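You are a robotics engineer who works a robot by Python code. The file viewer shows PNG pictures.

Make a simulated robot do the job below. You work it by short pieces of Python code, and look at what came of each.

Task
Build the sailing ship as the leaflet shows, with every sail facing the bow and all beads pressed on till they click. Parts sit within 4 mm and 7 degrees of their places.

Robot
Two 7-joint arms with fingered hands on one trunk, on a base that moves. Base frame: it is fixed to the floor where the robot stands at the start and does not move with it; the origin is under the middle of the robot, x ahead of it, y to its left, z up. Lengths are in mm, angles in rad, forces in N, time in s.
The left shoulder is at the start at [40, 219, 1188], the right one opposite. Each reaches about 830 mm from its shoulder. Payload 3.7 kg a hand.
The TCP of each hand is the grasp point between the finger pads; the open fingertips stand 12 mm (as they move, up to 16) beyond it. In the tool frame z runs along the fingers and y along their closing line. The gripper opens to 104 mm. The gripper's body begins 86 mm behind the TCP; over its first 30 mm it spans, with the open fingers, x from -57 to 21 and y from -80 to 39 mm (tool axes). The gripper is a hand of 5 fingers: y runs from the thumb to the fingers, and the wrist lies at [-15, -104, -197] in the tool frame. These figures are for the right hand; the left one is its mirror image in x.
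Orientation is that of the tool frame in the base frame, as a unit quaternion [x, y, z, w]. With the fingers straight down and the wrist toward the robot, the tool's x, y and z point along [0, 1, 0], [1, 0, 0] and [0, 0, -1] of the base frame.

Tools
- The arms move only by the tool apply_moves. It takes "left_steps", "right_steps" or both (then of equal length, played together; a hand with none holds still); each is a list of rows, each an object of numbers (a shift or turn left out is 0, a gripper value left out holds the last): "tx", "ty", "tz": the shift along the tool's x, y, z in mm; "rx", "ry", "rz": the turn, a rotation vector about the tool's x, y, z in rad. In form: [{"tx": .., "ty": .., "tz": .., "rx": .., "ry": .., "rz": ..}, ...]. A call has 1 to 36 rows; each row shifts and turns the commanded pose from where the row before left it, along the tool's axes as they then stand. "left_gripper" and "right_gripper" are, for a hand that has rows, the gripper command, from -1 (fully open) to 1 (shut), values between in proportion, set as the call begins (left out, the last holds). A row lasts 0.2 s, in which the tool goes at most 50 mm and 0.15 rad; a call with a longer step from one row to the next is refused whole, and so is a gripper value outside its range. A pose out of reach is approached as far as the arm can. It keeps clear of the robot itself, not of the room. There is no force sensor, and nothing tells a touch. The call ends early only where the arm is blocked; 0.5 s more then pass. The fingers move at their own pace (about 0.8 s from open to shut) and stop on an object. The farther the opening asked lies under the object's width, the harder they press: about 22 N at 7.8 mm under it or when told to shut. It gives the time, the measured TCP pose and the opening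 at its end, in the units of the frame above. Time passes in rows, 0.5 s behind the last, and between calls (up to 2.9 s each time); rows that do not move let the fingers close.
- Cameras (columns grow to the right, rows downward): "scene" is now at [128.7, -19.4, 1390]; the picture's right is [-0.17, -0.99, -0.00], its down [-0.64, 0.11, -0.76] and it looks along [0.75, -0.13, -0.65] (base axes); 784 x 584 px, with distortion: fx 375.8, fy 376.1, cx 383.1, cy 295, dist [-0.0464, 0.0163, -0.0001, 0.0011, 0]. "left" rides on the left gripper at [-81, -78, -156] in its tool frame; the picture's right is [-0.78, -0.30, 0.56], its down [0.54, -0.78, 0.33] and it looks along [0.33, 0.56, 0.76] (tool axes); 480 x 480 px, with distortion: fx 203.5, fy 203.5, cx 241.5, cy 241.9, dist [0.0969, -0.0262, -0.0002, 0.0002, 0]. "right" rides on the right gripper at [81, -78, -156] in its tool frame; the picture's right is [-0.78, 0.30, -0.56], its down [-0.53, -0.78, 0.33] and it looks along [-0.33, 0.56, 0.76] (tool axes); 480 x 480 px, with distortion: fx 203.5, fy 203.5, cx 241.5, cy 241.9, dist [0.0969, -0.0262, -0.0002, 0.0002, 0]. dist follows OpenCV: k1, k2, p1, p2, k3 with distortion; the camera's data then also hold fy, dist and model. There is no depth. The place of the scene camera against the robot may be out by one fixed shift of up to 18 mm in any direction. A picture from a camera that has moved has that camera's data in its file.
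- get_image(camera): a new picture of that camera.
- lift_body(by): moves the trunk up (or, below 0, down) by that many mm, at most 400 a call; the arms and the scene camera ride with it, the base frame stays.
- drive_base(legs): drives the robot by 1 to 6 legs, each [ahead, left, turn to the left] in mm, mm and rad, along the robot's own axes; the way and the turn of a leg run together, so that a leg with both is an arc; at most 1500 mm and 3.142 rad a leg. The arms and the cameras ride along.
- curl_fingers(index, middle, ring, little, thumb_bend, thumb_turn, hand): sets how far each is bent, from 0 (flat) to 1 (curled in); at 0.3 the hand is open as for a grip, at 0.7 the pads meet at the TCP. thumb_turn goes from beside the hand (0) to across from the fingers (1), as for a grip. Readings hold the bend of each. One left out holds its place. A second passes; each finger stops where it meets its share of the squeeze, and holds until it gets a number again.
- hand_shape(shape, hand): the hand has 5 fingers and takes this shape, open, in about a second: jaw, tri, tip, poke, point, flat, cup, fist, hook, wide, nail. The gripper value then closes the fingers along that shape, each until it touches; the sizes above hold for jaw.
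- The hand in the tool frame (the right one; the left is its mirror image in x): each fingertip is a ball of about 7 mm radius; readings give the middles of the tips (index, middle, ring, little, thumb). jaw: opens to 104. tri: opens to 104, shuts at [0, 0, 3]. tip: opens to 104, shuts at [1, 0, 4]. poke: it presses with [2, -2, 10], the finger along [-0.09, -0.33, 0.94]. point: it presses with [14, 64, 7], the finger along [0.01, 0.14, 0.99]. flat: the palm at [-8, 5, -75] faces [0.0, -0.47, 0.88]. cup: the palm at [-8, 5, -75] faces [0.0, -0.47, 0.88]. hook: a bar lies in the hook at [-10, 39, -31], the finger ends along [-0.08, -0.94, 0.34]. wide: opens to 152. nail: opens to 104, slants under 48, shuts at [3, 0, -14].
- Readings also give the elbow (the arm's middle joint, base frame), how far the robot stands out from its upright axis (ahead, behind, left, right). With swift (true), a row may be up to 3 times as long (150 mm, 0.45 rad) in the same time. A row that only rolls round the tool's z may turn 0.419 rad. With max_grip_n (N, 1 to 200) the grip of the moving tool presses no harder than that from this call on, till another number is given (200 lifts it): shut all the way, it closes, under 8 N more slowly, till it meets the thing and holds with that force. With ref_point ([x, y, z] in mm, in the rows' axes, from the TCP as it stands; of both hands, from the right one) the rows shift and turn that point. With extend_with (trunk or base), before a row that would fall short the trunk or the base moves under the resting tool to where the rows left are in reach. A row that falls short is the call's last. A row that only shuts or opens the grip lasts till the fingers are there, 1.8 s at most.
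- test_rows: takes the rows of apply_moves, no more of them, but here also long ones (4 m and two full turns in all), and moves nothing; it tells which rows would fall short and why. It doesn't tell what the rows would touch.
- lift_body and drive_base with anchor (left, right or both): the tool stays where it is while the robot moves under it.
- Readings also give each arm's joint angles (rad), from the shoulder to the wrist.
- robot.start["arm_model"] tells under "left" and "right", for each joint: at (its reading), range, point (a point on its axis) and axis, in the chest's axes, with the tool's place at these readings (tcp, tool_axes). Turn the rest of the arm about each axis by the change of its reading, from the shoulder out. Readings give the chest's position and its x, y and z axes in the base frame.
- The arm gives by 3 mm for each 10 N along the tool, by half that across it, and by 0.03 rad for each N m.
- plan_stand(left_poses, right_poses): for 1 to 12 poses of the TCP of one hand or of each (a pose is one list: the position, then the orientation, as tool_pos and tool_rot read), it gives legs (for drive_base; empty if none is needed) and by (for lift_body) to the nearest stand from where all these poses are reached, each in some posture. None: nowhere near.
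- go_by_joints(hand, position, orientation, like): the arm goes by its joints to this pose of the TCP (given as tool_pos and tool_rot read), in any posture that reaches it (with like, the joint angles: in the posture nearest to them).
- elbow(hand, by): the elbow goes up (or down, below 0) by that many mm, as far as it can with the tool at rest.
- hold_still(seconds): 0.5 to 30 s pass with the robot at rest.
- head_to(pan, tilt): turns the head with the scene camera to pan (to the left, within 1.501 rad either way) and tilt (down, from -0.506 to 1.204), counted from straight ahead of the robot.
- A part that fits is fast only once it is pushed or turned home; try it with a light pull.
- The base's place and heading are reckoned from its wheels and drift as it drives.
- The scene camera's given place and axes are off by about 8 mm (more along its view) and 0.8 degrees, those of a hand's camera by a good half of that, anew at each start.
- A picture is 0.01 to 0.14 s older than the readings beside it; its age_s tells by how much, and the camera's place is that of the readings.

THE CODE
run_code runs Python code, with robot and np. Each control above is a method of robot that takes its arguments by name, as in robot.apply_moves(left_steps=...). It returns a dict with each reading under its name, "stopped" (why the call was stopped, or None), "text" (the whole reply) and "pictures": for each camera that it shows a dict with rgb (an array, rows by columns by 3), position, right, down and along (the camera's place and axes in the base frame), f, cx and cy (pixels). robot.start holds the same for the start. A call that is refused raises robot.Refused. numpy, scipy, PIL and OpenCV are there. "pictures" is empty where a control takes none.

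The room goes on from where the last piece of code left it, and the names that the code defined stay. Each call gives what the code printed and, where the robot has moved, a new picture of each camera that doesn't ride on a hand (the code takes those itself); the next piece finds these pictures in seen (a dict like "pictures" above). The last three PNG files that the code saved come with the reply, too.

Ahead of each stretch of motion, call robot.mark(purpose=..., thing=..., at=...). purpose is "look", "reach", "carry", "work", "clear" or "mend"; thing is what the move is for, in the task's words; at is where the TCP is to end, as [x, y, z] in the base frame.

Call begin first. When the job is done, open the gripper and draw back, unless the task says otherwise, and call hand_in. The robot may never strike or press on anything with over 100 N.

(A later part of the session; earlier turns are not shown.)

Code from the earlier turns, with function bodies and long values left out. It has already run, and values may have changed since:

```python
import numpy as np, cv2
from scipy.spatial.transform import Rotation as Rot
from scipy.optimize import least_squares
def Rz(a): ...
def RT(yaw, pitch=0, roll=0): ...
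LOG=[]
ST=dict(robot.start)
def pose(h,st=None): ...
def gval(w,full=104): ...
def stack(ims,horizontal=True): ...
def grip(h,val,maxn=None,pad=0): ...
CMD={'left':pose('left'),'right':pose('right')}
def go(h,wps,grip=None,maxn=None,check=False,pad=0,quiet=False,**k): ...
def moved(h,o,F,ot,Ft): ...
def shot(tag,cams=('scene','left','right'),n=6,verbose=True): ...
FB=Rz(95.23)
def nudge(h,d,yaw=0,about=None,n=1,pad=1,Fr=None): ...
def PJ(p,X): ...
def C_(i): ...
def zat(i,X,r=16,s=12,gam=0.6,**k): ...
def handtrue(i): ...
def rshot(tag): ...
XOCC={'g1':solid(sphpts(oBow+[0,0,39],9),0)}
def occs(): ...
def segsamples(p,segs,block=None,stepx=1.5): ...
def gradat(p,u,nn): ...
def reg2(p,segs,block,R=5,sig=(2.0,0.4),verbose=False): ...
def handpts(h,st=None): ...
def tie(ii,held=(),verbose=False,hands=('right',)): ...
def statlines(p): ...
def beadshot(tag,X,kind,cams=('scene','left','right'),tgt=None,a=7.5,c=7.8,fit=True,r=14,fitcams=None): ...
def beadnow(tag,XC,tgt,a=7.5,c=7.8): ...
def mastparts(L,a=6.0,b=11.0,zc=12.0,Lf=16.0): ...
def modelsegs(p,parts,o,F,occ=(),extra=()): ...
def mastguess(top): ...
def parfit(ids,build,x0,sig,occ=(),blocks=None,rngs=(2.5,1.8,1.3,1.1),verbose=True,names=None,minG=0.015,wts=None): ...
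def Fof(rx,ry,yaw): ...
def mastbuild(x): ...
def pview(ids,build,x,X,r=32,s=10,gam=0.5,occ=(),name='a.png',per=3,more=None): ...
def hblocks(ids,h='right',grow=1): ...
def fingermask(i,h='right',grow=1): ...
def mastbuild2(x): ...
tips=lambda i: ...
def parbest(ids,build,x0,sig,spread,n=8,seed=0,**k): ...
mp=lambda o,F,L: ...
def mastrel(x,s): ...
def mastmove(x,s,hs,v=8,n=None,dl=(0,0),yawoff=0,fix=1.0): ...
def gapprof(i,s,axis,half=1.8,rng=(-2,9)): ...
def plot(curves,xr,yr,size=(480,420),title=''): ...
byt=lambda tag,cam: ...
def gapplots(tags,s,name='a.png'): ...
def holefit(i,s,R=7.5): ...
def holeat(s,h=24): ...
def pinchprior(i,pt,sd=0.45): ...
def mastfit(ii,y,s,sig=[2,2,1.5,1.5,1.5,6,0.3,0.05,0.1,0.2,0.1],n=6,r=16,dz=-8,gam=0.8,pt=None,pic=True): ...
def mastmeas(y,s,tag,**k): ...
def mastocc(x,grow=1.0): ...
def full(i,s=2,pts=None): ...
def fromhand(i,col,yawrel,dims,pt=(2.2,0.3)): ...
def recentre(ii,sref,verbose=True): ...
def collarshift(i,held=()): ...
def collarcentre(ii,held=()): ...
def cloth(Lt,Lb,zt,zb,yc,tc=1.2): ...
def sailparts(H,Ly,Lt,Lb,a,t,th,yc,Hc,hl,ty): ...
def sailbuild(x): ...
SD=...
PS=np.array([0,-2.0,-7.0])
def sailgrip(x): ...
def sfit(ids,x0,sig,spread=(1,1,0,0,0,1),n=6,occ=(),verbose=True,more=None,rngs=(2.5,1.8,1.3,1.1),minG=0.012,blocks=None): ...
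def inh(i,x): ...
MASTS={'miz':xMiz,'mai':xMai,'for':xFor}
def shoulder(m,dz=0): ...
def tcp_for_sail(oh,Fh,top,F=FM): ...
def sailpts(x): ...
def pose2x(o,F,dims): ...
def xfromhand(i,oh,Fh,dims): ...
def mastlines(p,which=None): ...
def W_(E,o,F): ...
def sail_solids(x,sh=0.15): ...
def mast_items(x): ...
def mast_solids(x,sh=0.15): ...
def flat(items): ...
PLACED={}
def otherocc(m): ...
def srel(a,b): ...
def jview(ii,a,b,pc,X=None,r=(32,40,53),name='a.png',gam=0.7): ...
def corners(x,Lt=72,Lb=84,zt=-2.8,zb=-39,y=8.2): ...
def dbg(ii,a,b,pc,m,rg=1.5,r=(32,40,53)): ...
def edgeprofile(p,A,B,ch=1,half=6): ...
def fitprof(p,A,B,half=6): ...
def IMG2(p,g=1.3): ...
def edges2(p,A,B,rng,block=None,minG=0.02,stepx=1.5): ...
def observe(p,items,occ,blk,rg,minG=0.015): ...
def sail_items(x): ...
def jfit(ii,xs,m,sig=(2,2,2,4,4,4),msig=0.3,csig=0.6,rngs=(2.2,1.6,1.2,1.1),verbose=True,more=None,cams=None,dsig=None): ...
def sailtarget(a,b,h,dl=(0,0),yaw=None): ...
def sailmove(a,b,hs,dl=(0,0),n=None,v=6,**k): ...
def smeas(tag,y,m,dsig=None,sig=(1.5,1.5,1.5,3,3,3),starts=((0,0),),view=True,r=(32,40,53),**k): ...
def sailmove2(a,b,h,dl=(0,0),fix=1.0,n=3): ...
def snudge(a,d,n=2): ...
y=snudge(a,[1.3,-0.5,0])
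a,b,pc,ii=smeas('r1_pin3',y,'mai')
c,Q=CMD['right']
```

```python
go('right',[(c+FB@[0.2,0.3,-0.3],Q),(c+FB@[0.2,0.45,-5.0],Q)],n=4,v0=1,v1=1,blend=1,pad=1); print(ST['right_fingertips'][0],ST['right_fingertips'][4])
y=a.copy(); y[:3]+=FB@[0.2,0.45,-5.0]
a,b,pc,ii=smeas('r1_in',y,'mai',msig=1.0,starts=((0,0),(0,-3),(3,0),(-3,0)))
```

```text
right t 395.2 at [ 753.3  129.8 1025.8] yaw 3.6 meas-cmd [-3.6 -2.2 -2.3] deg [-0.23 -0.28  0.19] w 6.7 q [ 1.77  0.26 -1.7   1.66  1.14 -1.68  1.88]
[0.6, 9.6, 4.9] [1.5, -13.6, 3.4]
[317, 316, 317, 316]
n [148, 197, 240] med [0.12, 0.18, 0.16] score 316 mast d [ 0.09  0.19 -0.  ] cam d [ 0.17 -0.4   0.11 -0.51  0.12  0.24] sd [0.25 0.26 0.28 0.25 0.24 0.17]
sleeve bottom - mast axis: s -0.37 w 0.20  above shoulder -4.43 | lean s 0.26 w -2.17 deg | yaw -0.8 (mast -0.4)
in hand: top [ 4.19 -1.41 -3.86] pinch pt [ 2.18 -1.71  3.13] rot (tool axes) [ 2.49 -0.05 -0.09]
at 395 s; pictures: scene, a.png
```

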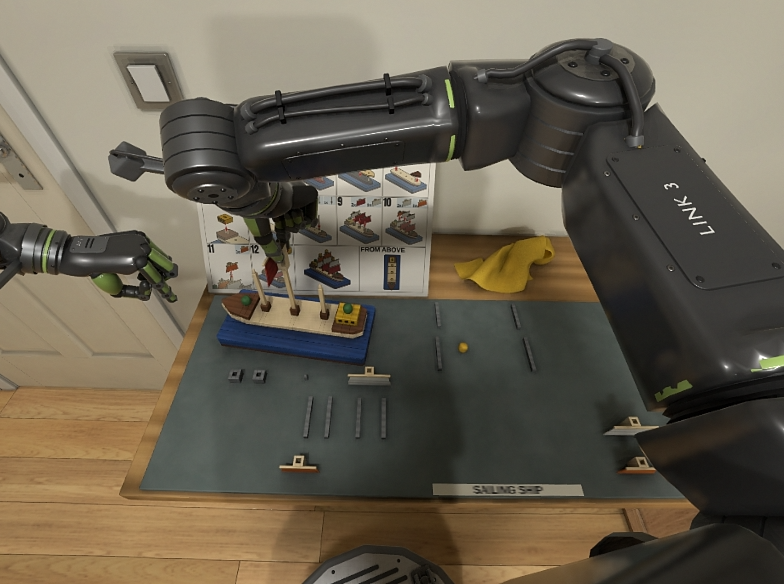

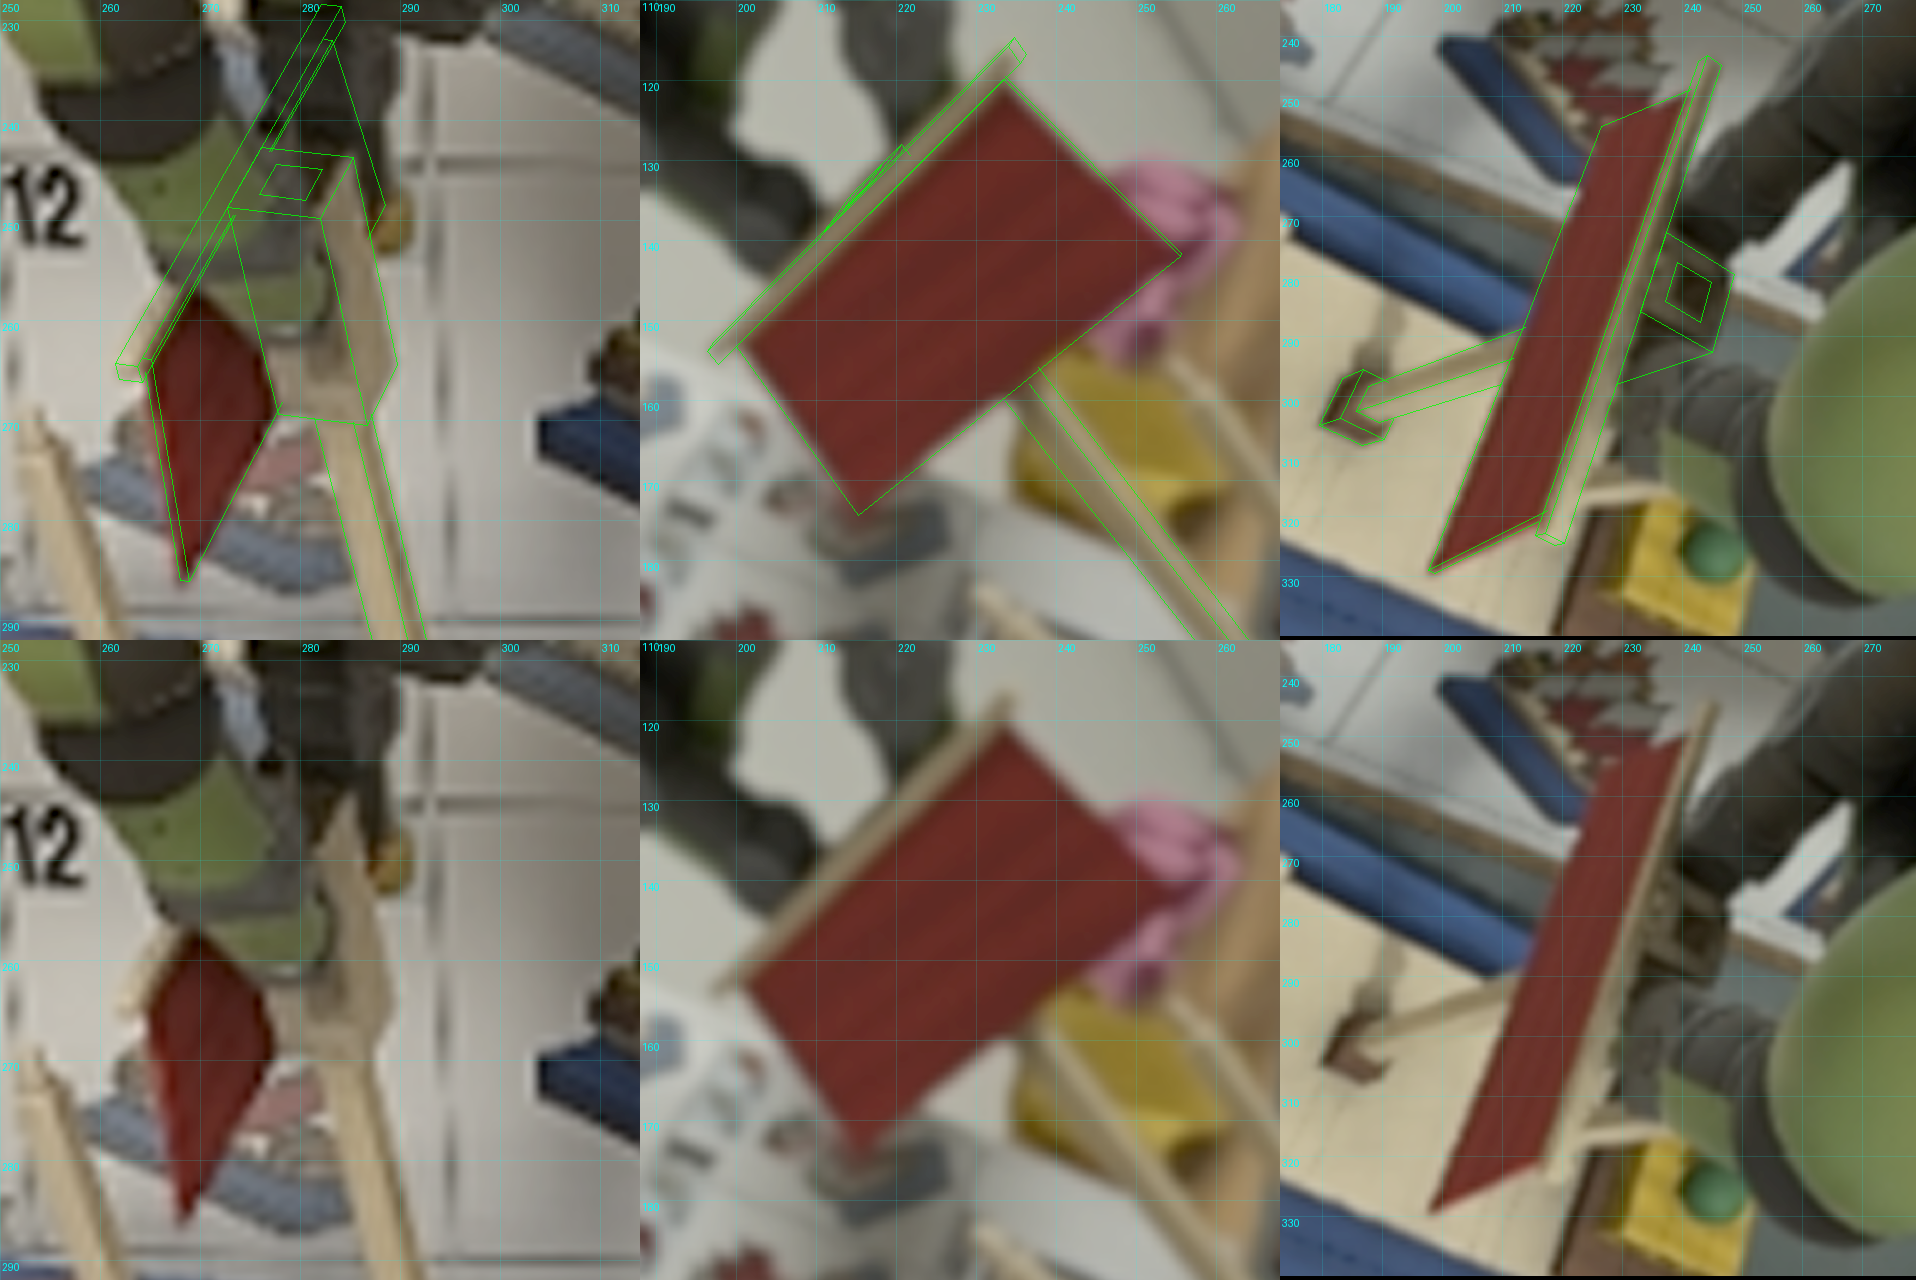

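```python
b0=MASTS['mai']
y=sailmove(a,b0,[-10,-60],v=12)
a,b,pc,ii=smeas('r1_low',y,'mai',msig=1.0,starts=((0,0),(0,-3),(0,3)))
```

```text
right t 396.6 at [751.4 130.1 971. ] yaw 4.1 meas-cmd [-3.5 -1.9 -1.7] deg [0.02 0.04 0.12] w 6.7 q [ 1.7   0.25 -1.79  1.69  1.03 -1.63  1.97]
[0.6, 9.6, 4.9] [1.5, -13.6, 3.4]
[233, 234, 233]
n [98, 140, 219] med [0.24, 0.25, 0.19] score 233 mast d [0.26 0.16 0.09] cam d [ 0.04 -0.47 -0.   -0.59 -0.08 -0.12] sd [0.28 0.25 0.31 0.26 0.38 0.22]
sleeve bottom - mast axis: s -0.24 w 0.33  above shoulder -58.35 | lean s 0.07 w -0.33 deg | yaw -0.3 (mast -0.4)
in hand: top [ 4.25 -0.91 -3.15] pinch pt [ 2.26 -1.23  3.84] rot (tool axes) [ 2.66  0.08 -0.23]
at 397 s; pictures: scene, a.png
```

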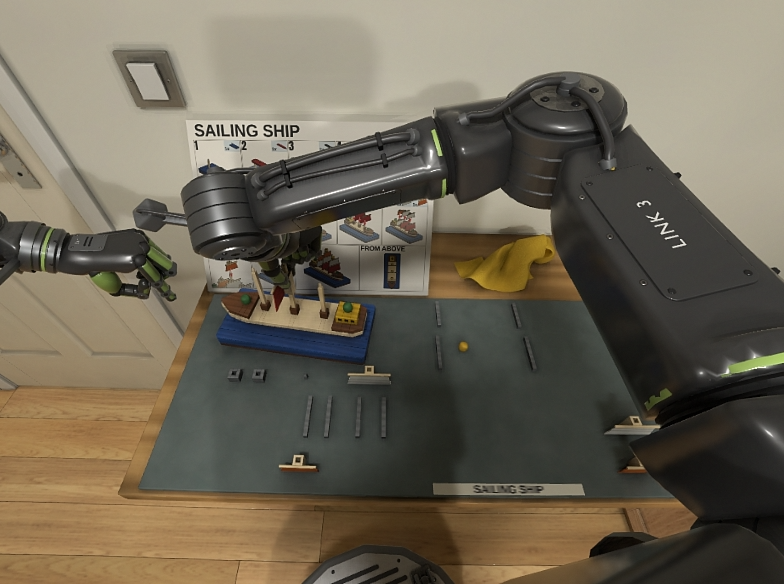

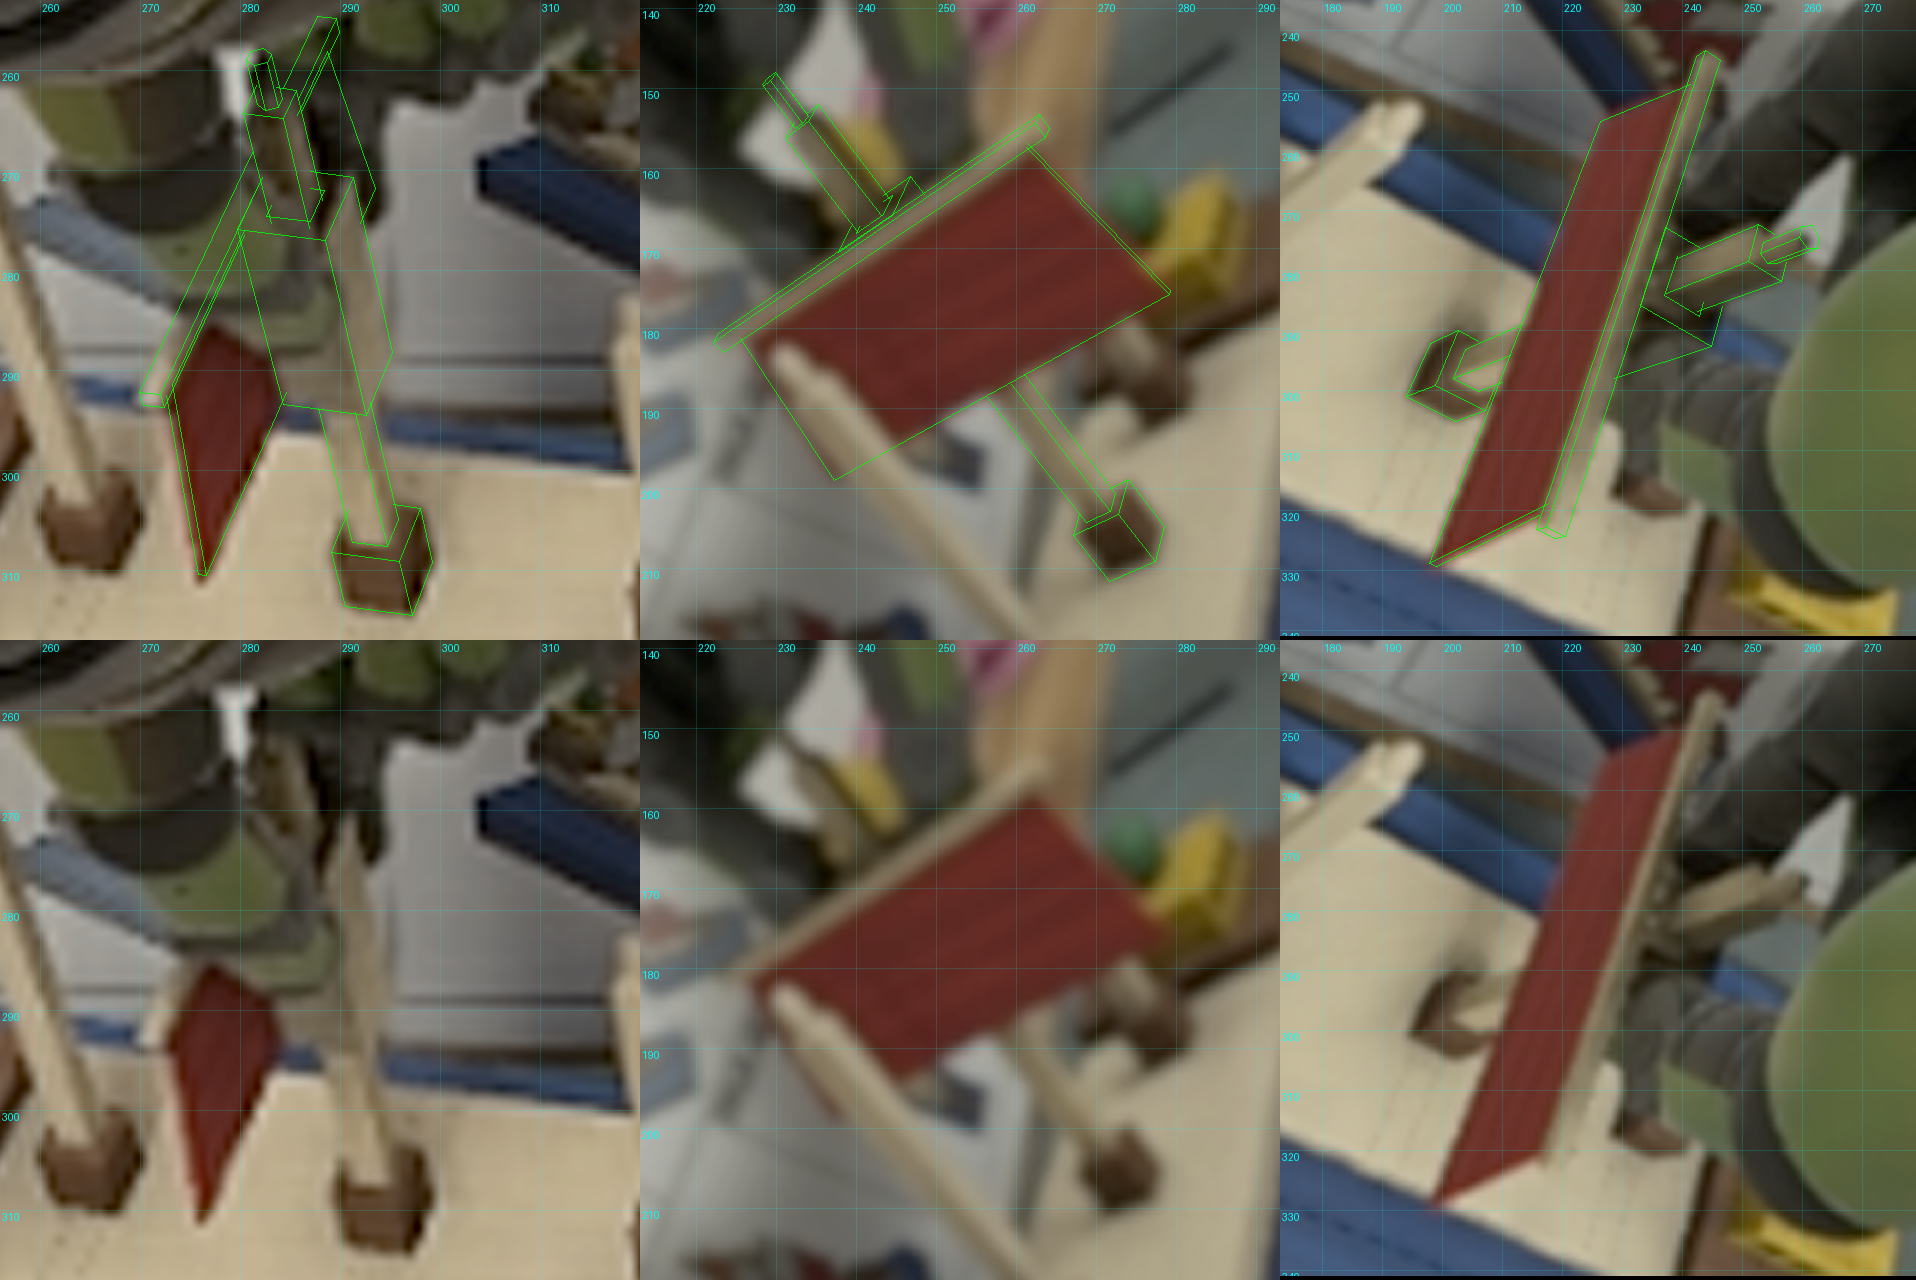

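```python
robot.mark(purpose='clear',thing='red sail',at=[753,131,1025])
grip('right',gval(28))
y=pose2x(*sailtarget(a,b0,-(b0[6]-13.6)),SD['red'])
a,b,pc,ii=smeas('r1_free',y,'mai',msig=1.0,starts=((0,0),(0,-2),(2,0)),sig=(1,1,2,2,2,6))
```

```text
right [751.2 130.  971.2] yaw 4.1 z-axis [ 0.037  0.001 -0.999] w 30.5 q [ 1.7   0.25 -1.79  1.69  1.03 -1.63  1.97] elbow [739.5, -166.4, 1222.8]
t 397.9 stopped None chest [294.1, -120.1, 1187.8]
[[0.5, 21.6, 3.2], [-7.6, -3.7, -50.3], [-24.7, -4.5, -57.7], [-35.8, -8.9, -64.4], [0.4, -23.2, 3.3]]
[293, 293, 293]
n [150, 161, 263] med [0.21, 0.2, 0.2] score 293 mast d [ 0.02 -0.17  0.07] cam d [ 0.01 -0.52  0.02 -0.54 -0.04  0.19] sd [0.33 0.27 0.36 0.27 0.36 0.21]
sleeve bottom - mast axis: s -0.17 w 0.12  above shoulder -94.39 | lean s -0.08 w -0.64 deg | yaw 0.6 (mast -0.4)
in hand: top [ 4.73 -2.1  33.23] pinch pt [ 2.73 -2.39 40.22] rot (tool axes) [ 2.67  0.02 -1.03]
at 398 s; pictures: scene, a.png
```

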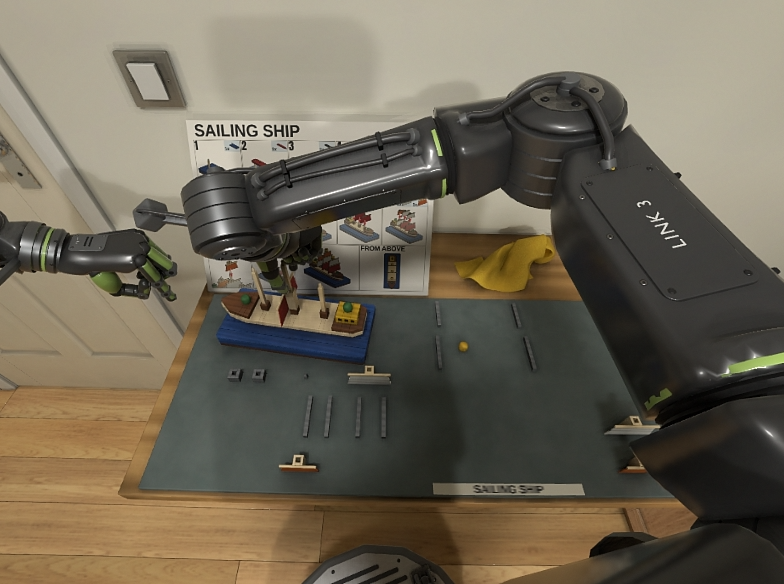

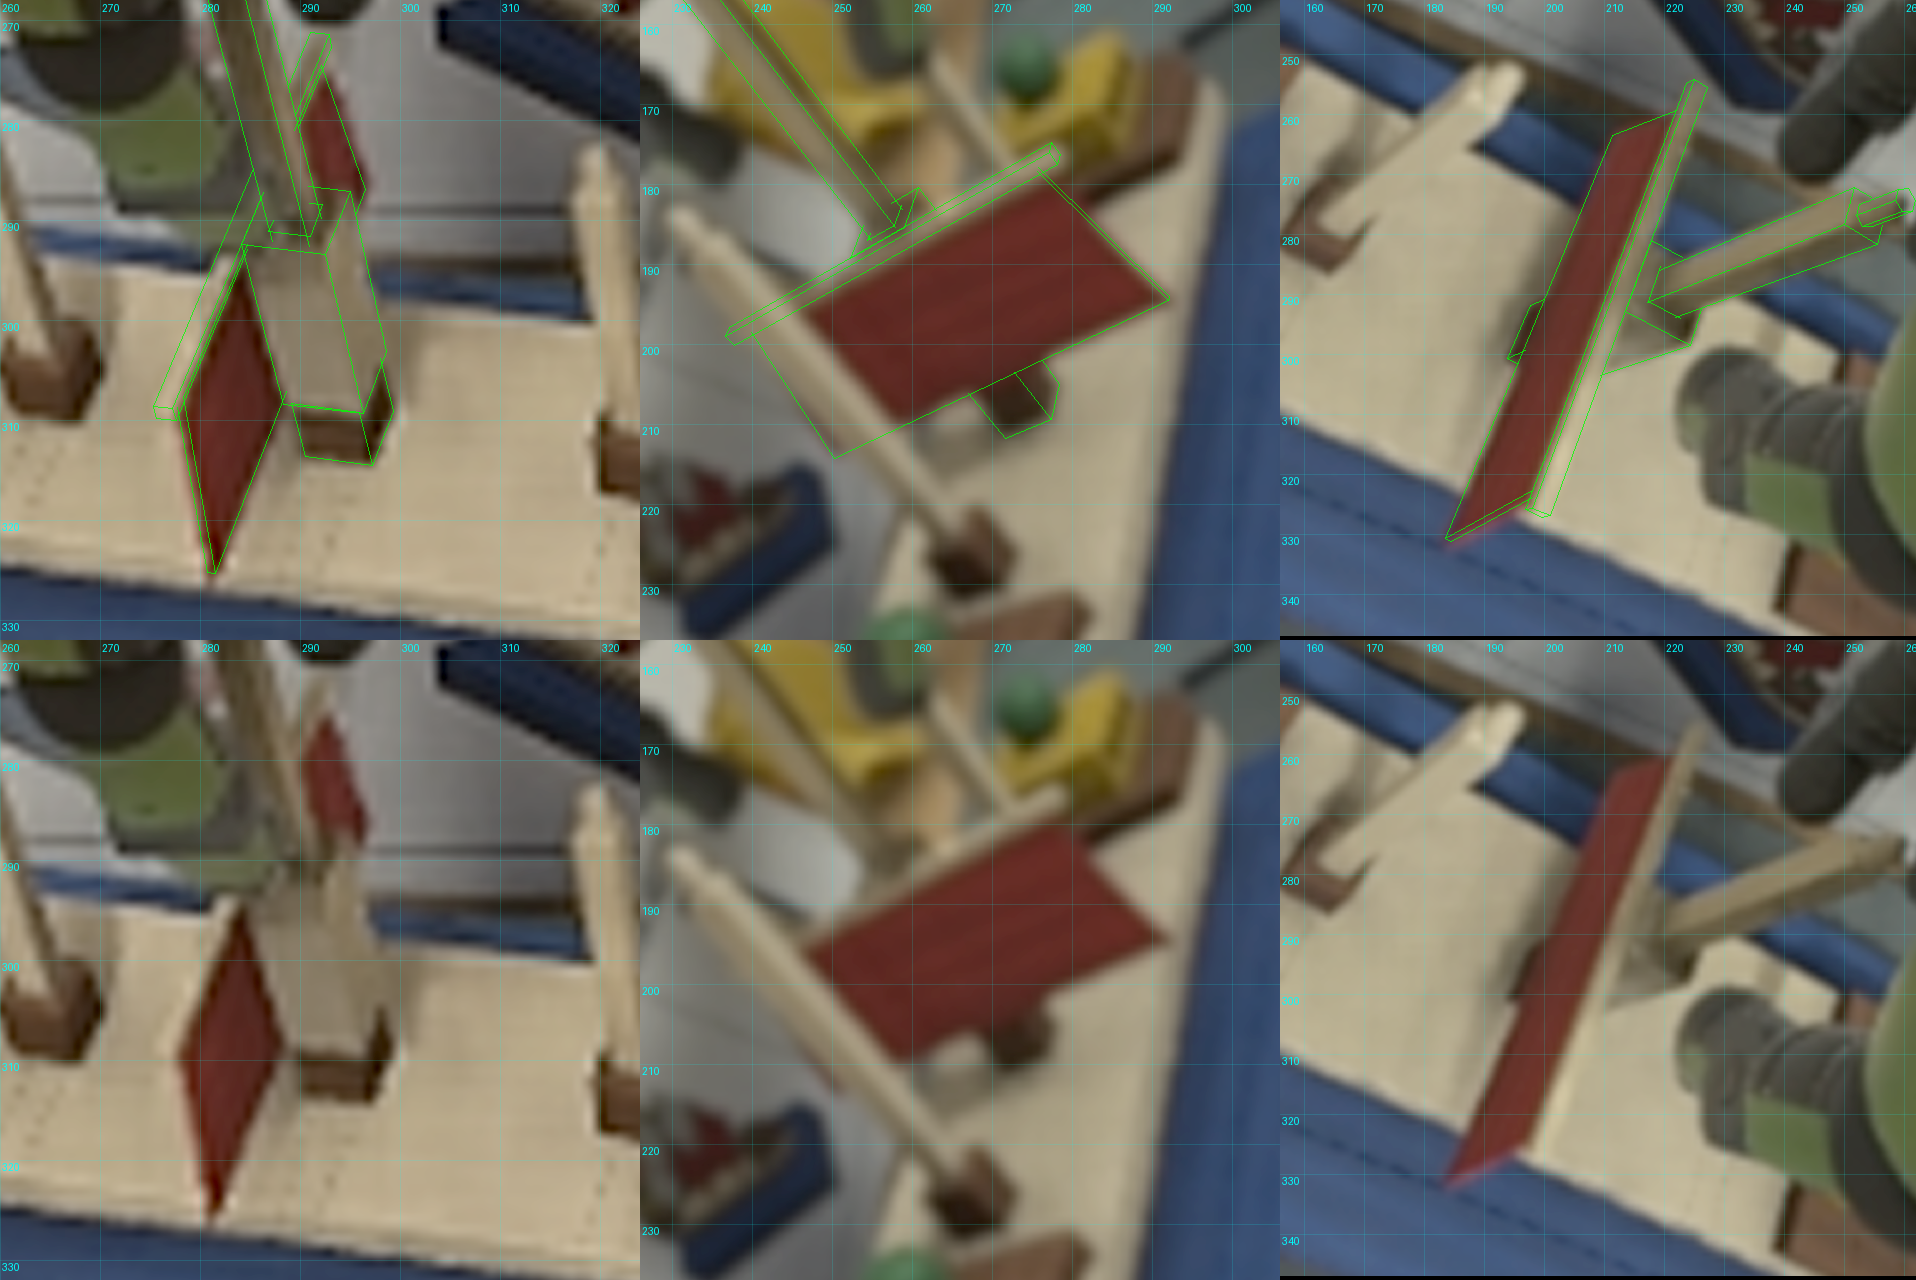

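```python
def addplaced(nm,a):
    PLACED[nm]=a.copy()
    for k,s_ in enumerate(sail_solids(a,-1.0)): XOCC[nm+str(k)]=s_
addplaced('red_mai',a)
SD['white']=[30.5,63,54.5,66.3,13.25,3.05,2.75,7.6,30.5,6.6,8.15]; SD['orange']=[22.7,47,39,51,13.25,3.05,2.75,7.6,22.7,6.6,8.15]
def rfit(i,x0,sig=(3,3,2,.01,.01,3),spread=(1.5,1.5,0,0,0,1),n=8,dsig=None,verbose=True,seed=0):
    # one right-camera picture, sail only
    p=C_(i); blk=hblocks([i],grow=0)[0]; rg_=np.random.default_rng(seed); dims=np.array(x0[6:]); fr=[k for k in range(11) if dsig is not None and dsig[k]>0]
    z0=np.r_[x0[:6],np.zeros(len(fr))]; S=np.r_[sig,[dsig[k] for k in fr]]; cache={}
    def un(z):
        d=dims.copy(); d[fr]+=z[6:]; return np.r_[z[:6],d]
    def geo(a):
        key=a[6:].tobytes()
        if key not in cache: cache[key]=flat(sail_items(np.r_[np.zeros(6),a[6:]]))
        A,B=cache[key]; F=Fof(*a[3:6]); return a[:3]+A@F.T,a[:3]+B@F.T
    rs=[]
    for j in range(n):
        z=z0.copy(); z[:6]+=(j>0)*rg_.normal(size=6)*np.array(spread)
        for rg in (2.5,1.6,1.2,1.1):
            a=un(z); o=observe(p,sail_items(a),sail_solids(a),blk,rg); K,T,U,N,Wt=o; cc=0.35 if rg<1.5 else 0.9
            def f(z,raw=False):
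                A,B=geo(un(z)); r=((PJ(p,A[K]+T[:,None]*(B[K]-A[K]))-U)*N).sum(1)
                return r if raw else np.r_[Wt*np.sign(r)*np.sqrt(np.log1p((r/cc)**2))*0.7*cc/0.35,(z-z0)/S]
            z=least_squares(f,z,max_nfev=10,x_scale=S).x
        rs.append(((Wt*np.exp(-0.5*(f(z,True)/0.35)**2)).sum(),un(z)))
    rs.sort(key=lambda r:-r[0]); a=rs[0][1]
    if verbose: print([round(r[0]) for r in rs],np.round(a[:6],2).tolist(),np.round(a[6:],2).tolist() if fr else '')
    return a
def rview(i,x,r=64):
    stack([pview([i],sailbuild,x,x[:3]+[0,0,-12],r=r,s=896//(2*r),gam=0.7,name=None),zat(i,x[:3],r=32,s=14,gam=0.6)]).save('a.png')
xw1=np.r_[684.0,-9.4,867.9,0,0,102.5,SD['white']]
pg,Rg=sailgrip(xw1); pg=pg+[1.0,-0.5,1.5]; print(pg)
robot.mark(purpose='reach',thing='white sail',at=pg.tolist())
c,Q=CMD['right']
wps=[(c+[0,0,55],RT(4)),(np.array([712,65,1018.]),RT(45)),(pg+[0,2,80],RT(97)),(pg+[0,0,28],Rg)]
go('right',wps,check=True,pad=1)
i=rshot('w1_hover')
x=rfit(i,xw1,sig=(4,4,1.5,.01,.01,3),spread=(2,2,0,0,0,1),n=10,dsig=[.4,1.5,1.5,1.5,0,0,0,0,.5,0,0]); inh(i,x); rview(i,x)
```

```text
[688.64452939  -9.70659499 865.9       ]
right t 402.7 at [686.  -10.  893.4] yaw 102.3 meas-cmd [-2.6 -0.3 -0.5] deg [ 0.13 -0.1  -0.21] w 30.4 q [ 1.54  0.97 -1.9   2.09  1.43 -0.63 -0.09]
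[84, 84, 84, 84, 84, 84, 84, 84, 49, 36] [684.03, -9.16, 868.37, -0.0, -0.0, 102.91] [30.5, 63.15, 55.04, 67.33, 13.25, 3.05, 2.75, 7.6, 30.7, 6.6, 8.15]
in hand: top [ 2.74  0.74 24.73] pinch pt [ 0.75  0.74 31.73] rot (tool axes) [ 0.14  0.07 -0.55]
at 403 s; pictures: scene, a.png
```

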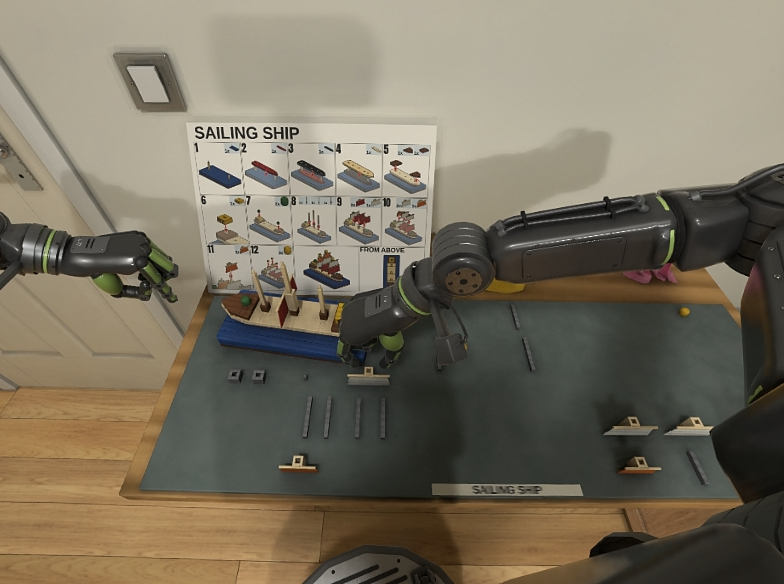

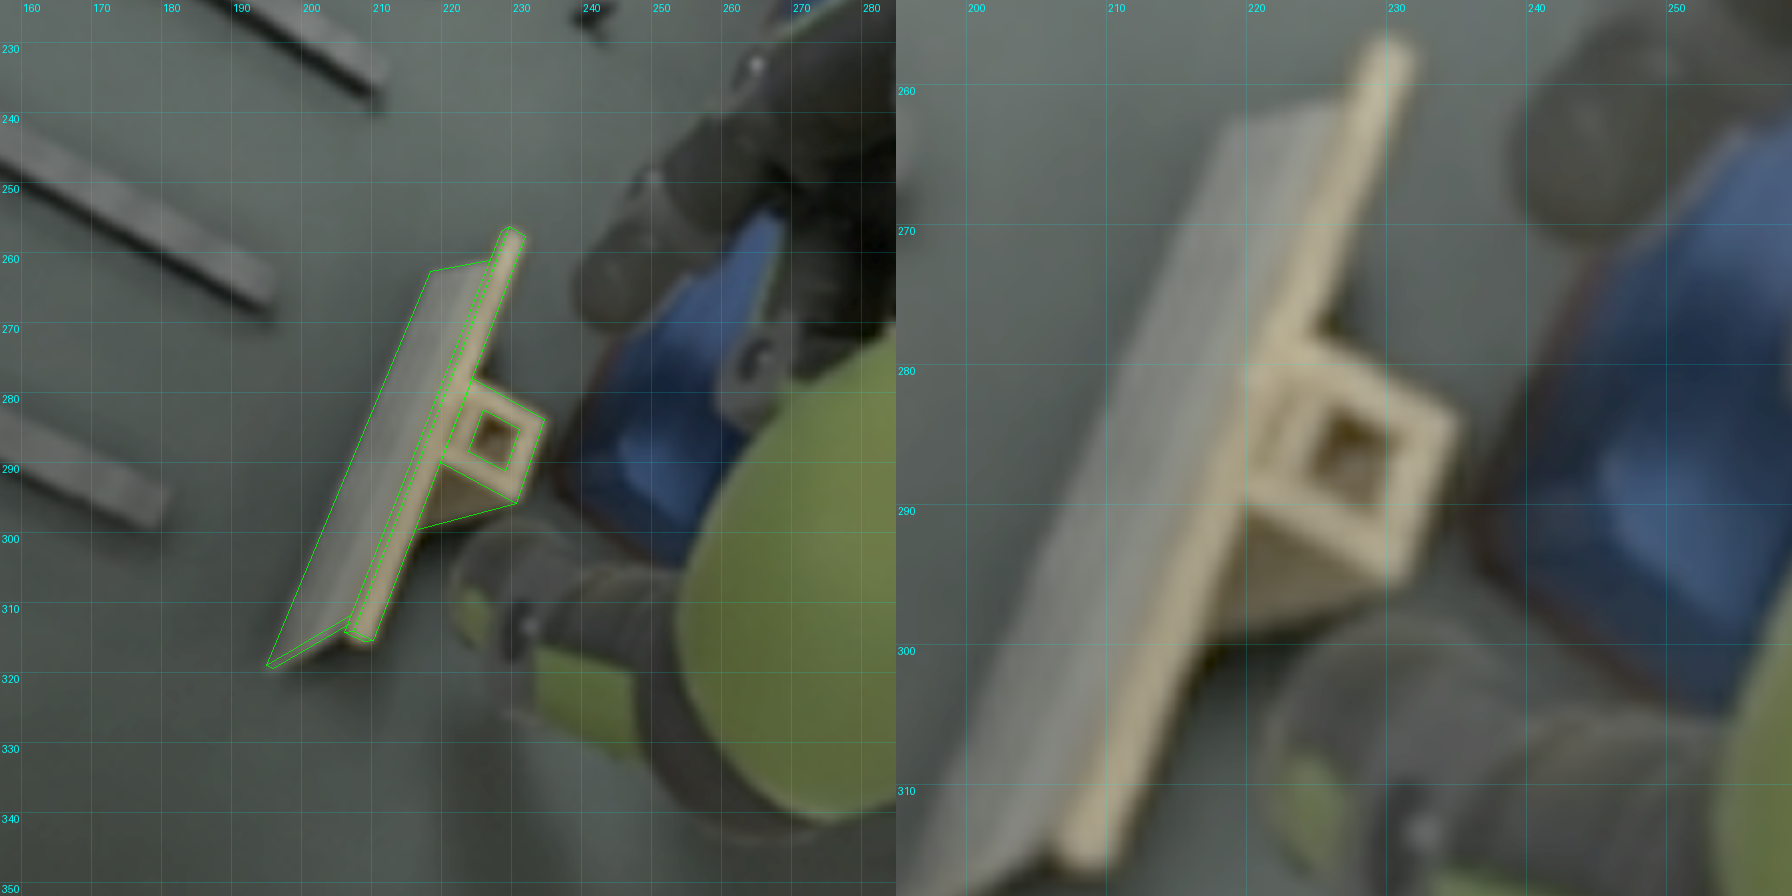

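```python
TPs=np.array([2.0,-1.0,3.4])
def descend_pick(i,x,tag):
    o,Fh=inh(i,x); d=o+Fh@PS-TPs; c,Q=CMD['right']; d=Q@d
    go('right',[(c+np.r_[d[:2],-10],Q),(c+d,Q)],pad=1,blend=6)
    i=rshot(tag); x0=xfromhand(i,TPs-Fh@PS,Fh,x[6:]); x=rfit(i,x0,sig=(3,3,1.5,.3,.3,2),n=6); o,Fh=inh(i,x); return i,x,o+Fh@PS-TPs
def close_on(i,x,tag):
    grip('right',gval(3),5,pad=1); i=rshot(tag); x=rfit(i,x,sig=(3,3,1.0,2,2,3),n=6); oh,Fh=inh(i,x); rview(i,x); return i,x,oh,Fh
SD['white']=[30.5,63,54.7,66.7,13.25,3.05,2.75,7.6,30.5,6.6,8.15]; x[6:]=SD['white']
i,x,e=descend_pick(i,x,'w1_down'); print('err',e)
if abs(e[0])<1.3 and abs(e[1])<2 and abs(e[2])<2.5: i,x,oh,Fh=close_on(i,x,'w1_grip')
else: rview(i,x)
```

```text
in hand: top [ 2.74  0.74 24.73] pinch pt [ 0.75  0.74 31.73] rot (tool axes) [ 0.14  0.07 -0.55]
right t 403.4 at [685.6  -7.6 863.6] yaw 102.3 meas-cmd [-3.9  0.1 -2. ] deg [ 0.13 -0.1  -0.21] w 30.4 q [ 1.5   0.94 -1.95  2.05  1.37 -0.56 -0.08]
[78, 78, 78, 78, 78, 34] [683.34, -9.18, 869.29, -0.06, -0.2, 102.62] 
in hand: top [ 3.68 -1.49 -4.93] pinch pt [ 1.68 -1.5   2.07] rot (tool axes) [ 0.19 -0.02 -0.27]
err [-0.32151163 -0.50077676 -1.33232598]
right [685.5  -7.5 864. ] yaw 102.3 z-axis [ 0.004  0.002 -1.   ] w 9.0 q [ 1.5   0.94 -1.94  2.05  1.37 -0.56 -0.08] elbow [747.3, -380.7, 1170.8]
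t 405.3 stopped None chest [294.6, -121.2, 1190.3]
[[1.2, 9.7, 3.8], [-8.2, -4.1, -52.8], [-24.9, -6.5, -60.7], [-36.1, -8.4, -67.4], [0.2, -13.0, 3.4]]
[64, 64, 64, 64, 52, 50] [682.75, -9.76, 870.2, 0.22, -0.71, 103.66] 
in hand: top [ 4.27 -1.92 -5.46] pinch pt [ 2.21 -1.88  1.53] rot (tool axes) [ 0.06 -0.54 -1.3 ]
at 405 s; pictures: scene, a.png
```

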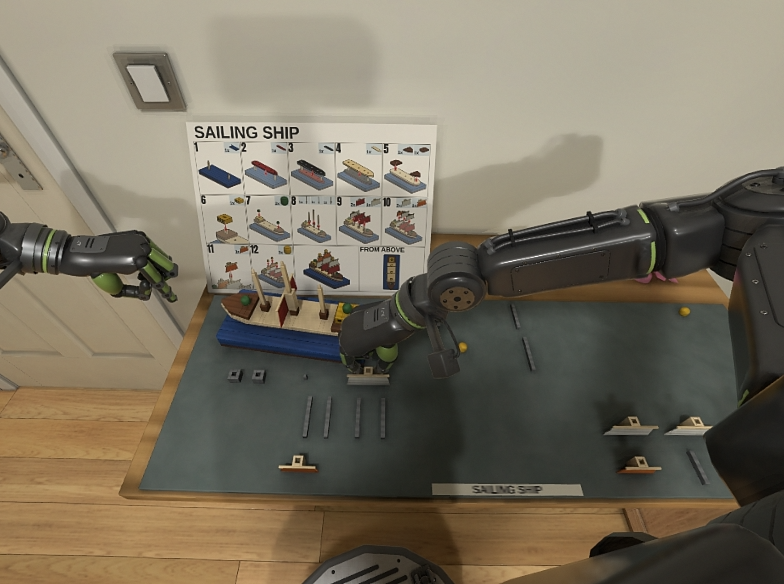

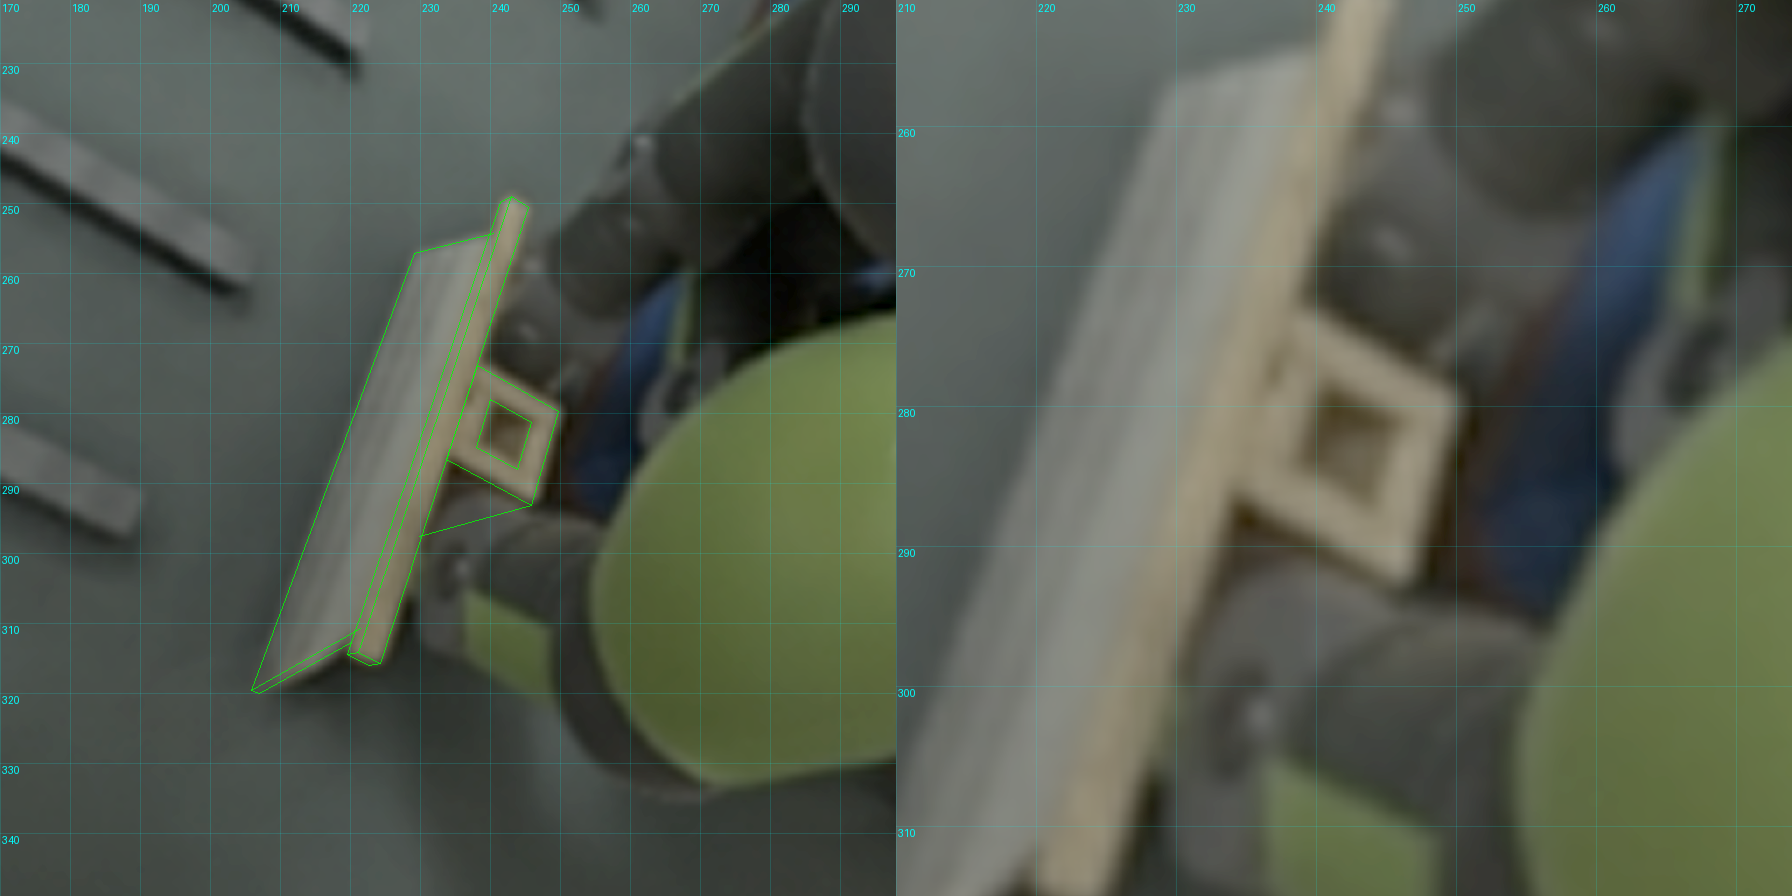

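```python
for t in ('r1_over','r1_pin','r1_in','r1_low'):
    j=byt(t,'right'); print(t,np.round(handtrue(j)[0]-pose('right',LOG[j]['st'])[0],2),np.round(Rot.from_matrix(handtrue(j)[1]@pose('right',LOG[j]['st'])[1].T).as_rotvec(degrees=True),2))
OFFC=np.array([-3.3,-1.8,-2.2])
def overpose(oh,Fh,m,H,h=14):
    pt,Rt=tcp_for_sail(oh,Fh,shoulder(m)+[0,0,H+h],Rz(4.8)); return pt-OFFC,Rt
pt,Rt=overpose(oh,Fh,'miz',30.5); print(pt)
c,Q=CMD['right']
robot.mark(purpose='carry',thing='white sail',at=[757,79,935])
wps=[(c+[0,0,45],Q),(np.array([700,12,980.]),RT(55)),(np.array([735,52,1012.]),RT(15)),(pt+[0,0,8],Rt),(pt,Rt)]
go('right',wps,check=True,pad=1); print(ST['right_fingertips'])
def sover(tag,oh,Fh,kind,m,dsig=None):
    ii=shot(tag,verbose=False,n=8); p_,R_=pose('right'); tie(ii,[sailpts(pose2x(p_+R_@oh,R_@Fh,SD[kind]))])
    y=xfromhand(ii['right'],oh,Fh,SD[kind]); rs=[]
    for st in ((0,0),(0,-3.5),(0,3.5)):
        z=y.copy(); z[3]+=st[0]; z[4]+=st[1]; rs.append(jfit(ii,z,m,dsig=dsig,verbose=False))
    print([round(q[3]) for q in rs]); a=max(rs,key=lambda q:q[3])[0]; a,b,pc,sc=jfit(ii,a,m,dsig=dsig,rngs=(1.6,1.2,1.1)); srel(a,b); inh(ii['right'],a); jview(ii,a,b,pc); return a,b,pc,ii
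a,b,pc,ii=sover('w1_over',oh,Fh,'white','miz',dsig=[.5,1,1,1,0,0,0,0,.5,0,0])
```

```text
r1_over [ 3.12 -2.52 -2.24] [-0.29  0.05  0.59]
r1_pin [ 3.6  -2.12 -1.59] [-0.08  0.21  0.71]
r1_in [ 2.35 -1.43 -2.27] [0.07 0.19 0.74]
r1_low [ 2.11 -2.42 -0.54] [-0.16  0.17  0.62]
[761.65744393  80.40495769 995.72761619]
right t 409.5 at [757.4  80.  997.1] yaw 3.4 meas-cmd [-4.3 -0.4  1.4] deg [ 0.04 -0.21 -0.1 ] w 9.0 q [ 1.68  0.43 -1.69  1.86  1.03 -1.7   1.93]
[[1.2, 9.7, 3.8], [-9.2, -1.5, -57.5], [-25.3, -5.9, -64.1], [-36.2, -6.1, -68.9], [0.2, -13.0, 3.4]]
[165, 163, 164]
n [81, 90, 142] med [0.22, 0.22, 0.14] score 167 mast d [ 0.07 -0.04 -0.02] cam d [-0.22 -0.24  0.06  0.22  0.33  0.24] sd [0.36 0.29 0.51 0.51 0.68 0.39]
dims {'H': 30.79, 'Ly': 62.79, 'Lt': 55.04, 'Lb': 66.21, 'a': 13.25, 't': 3.05, 'th': 2.75, 'yc': 7.6, 'Hc': 30.83, 'hole': 6.6, 'ty': 8.15}
sleeve bottom - mast axis: s -0.70 w -3.29  above shoulder 12.76 | lean s -2.88 w -0.68 deg | yaw -0.4 (mast -1.7)
in hand: top [ 1.6   0.55 -3.36] pinch pt [-0.07  0.43  3.72] rot (tool axes) [ 1.22  2.67 -0.81]
at 410 s; pictures: scene, a.png
```

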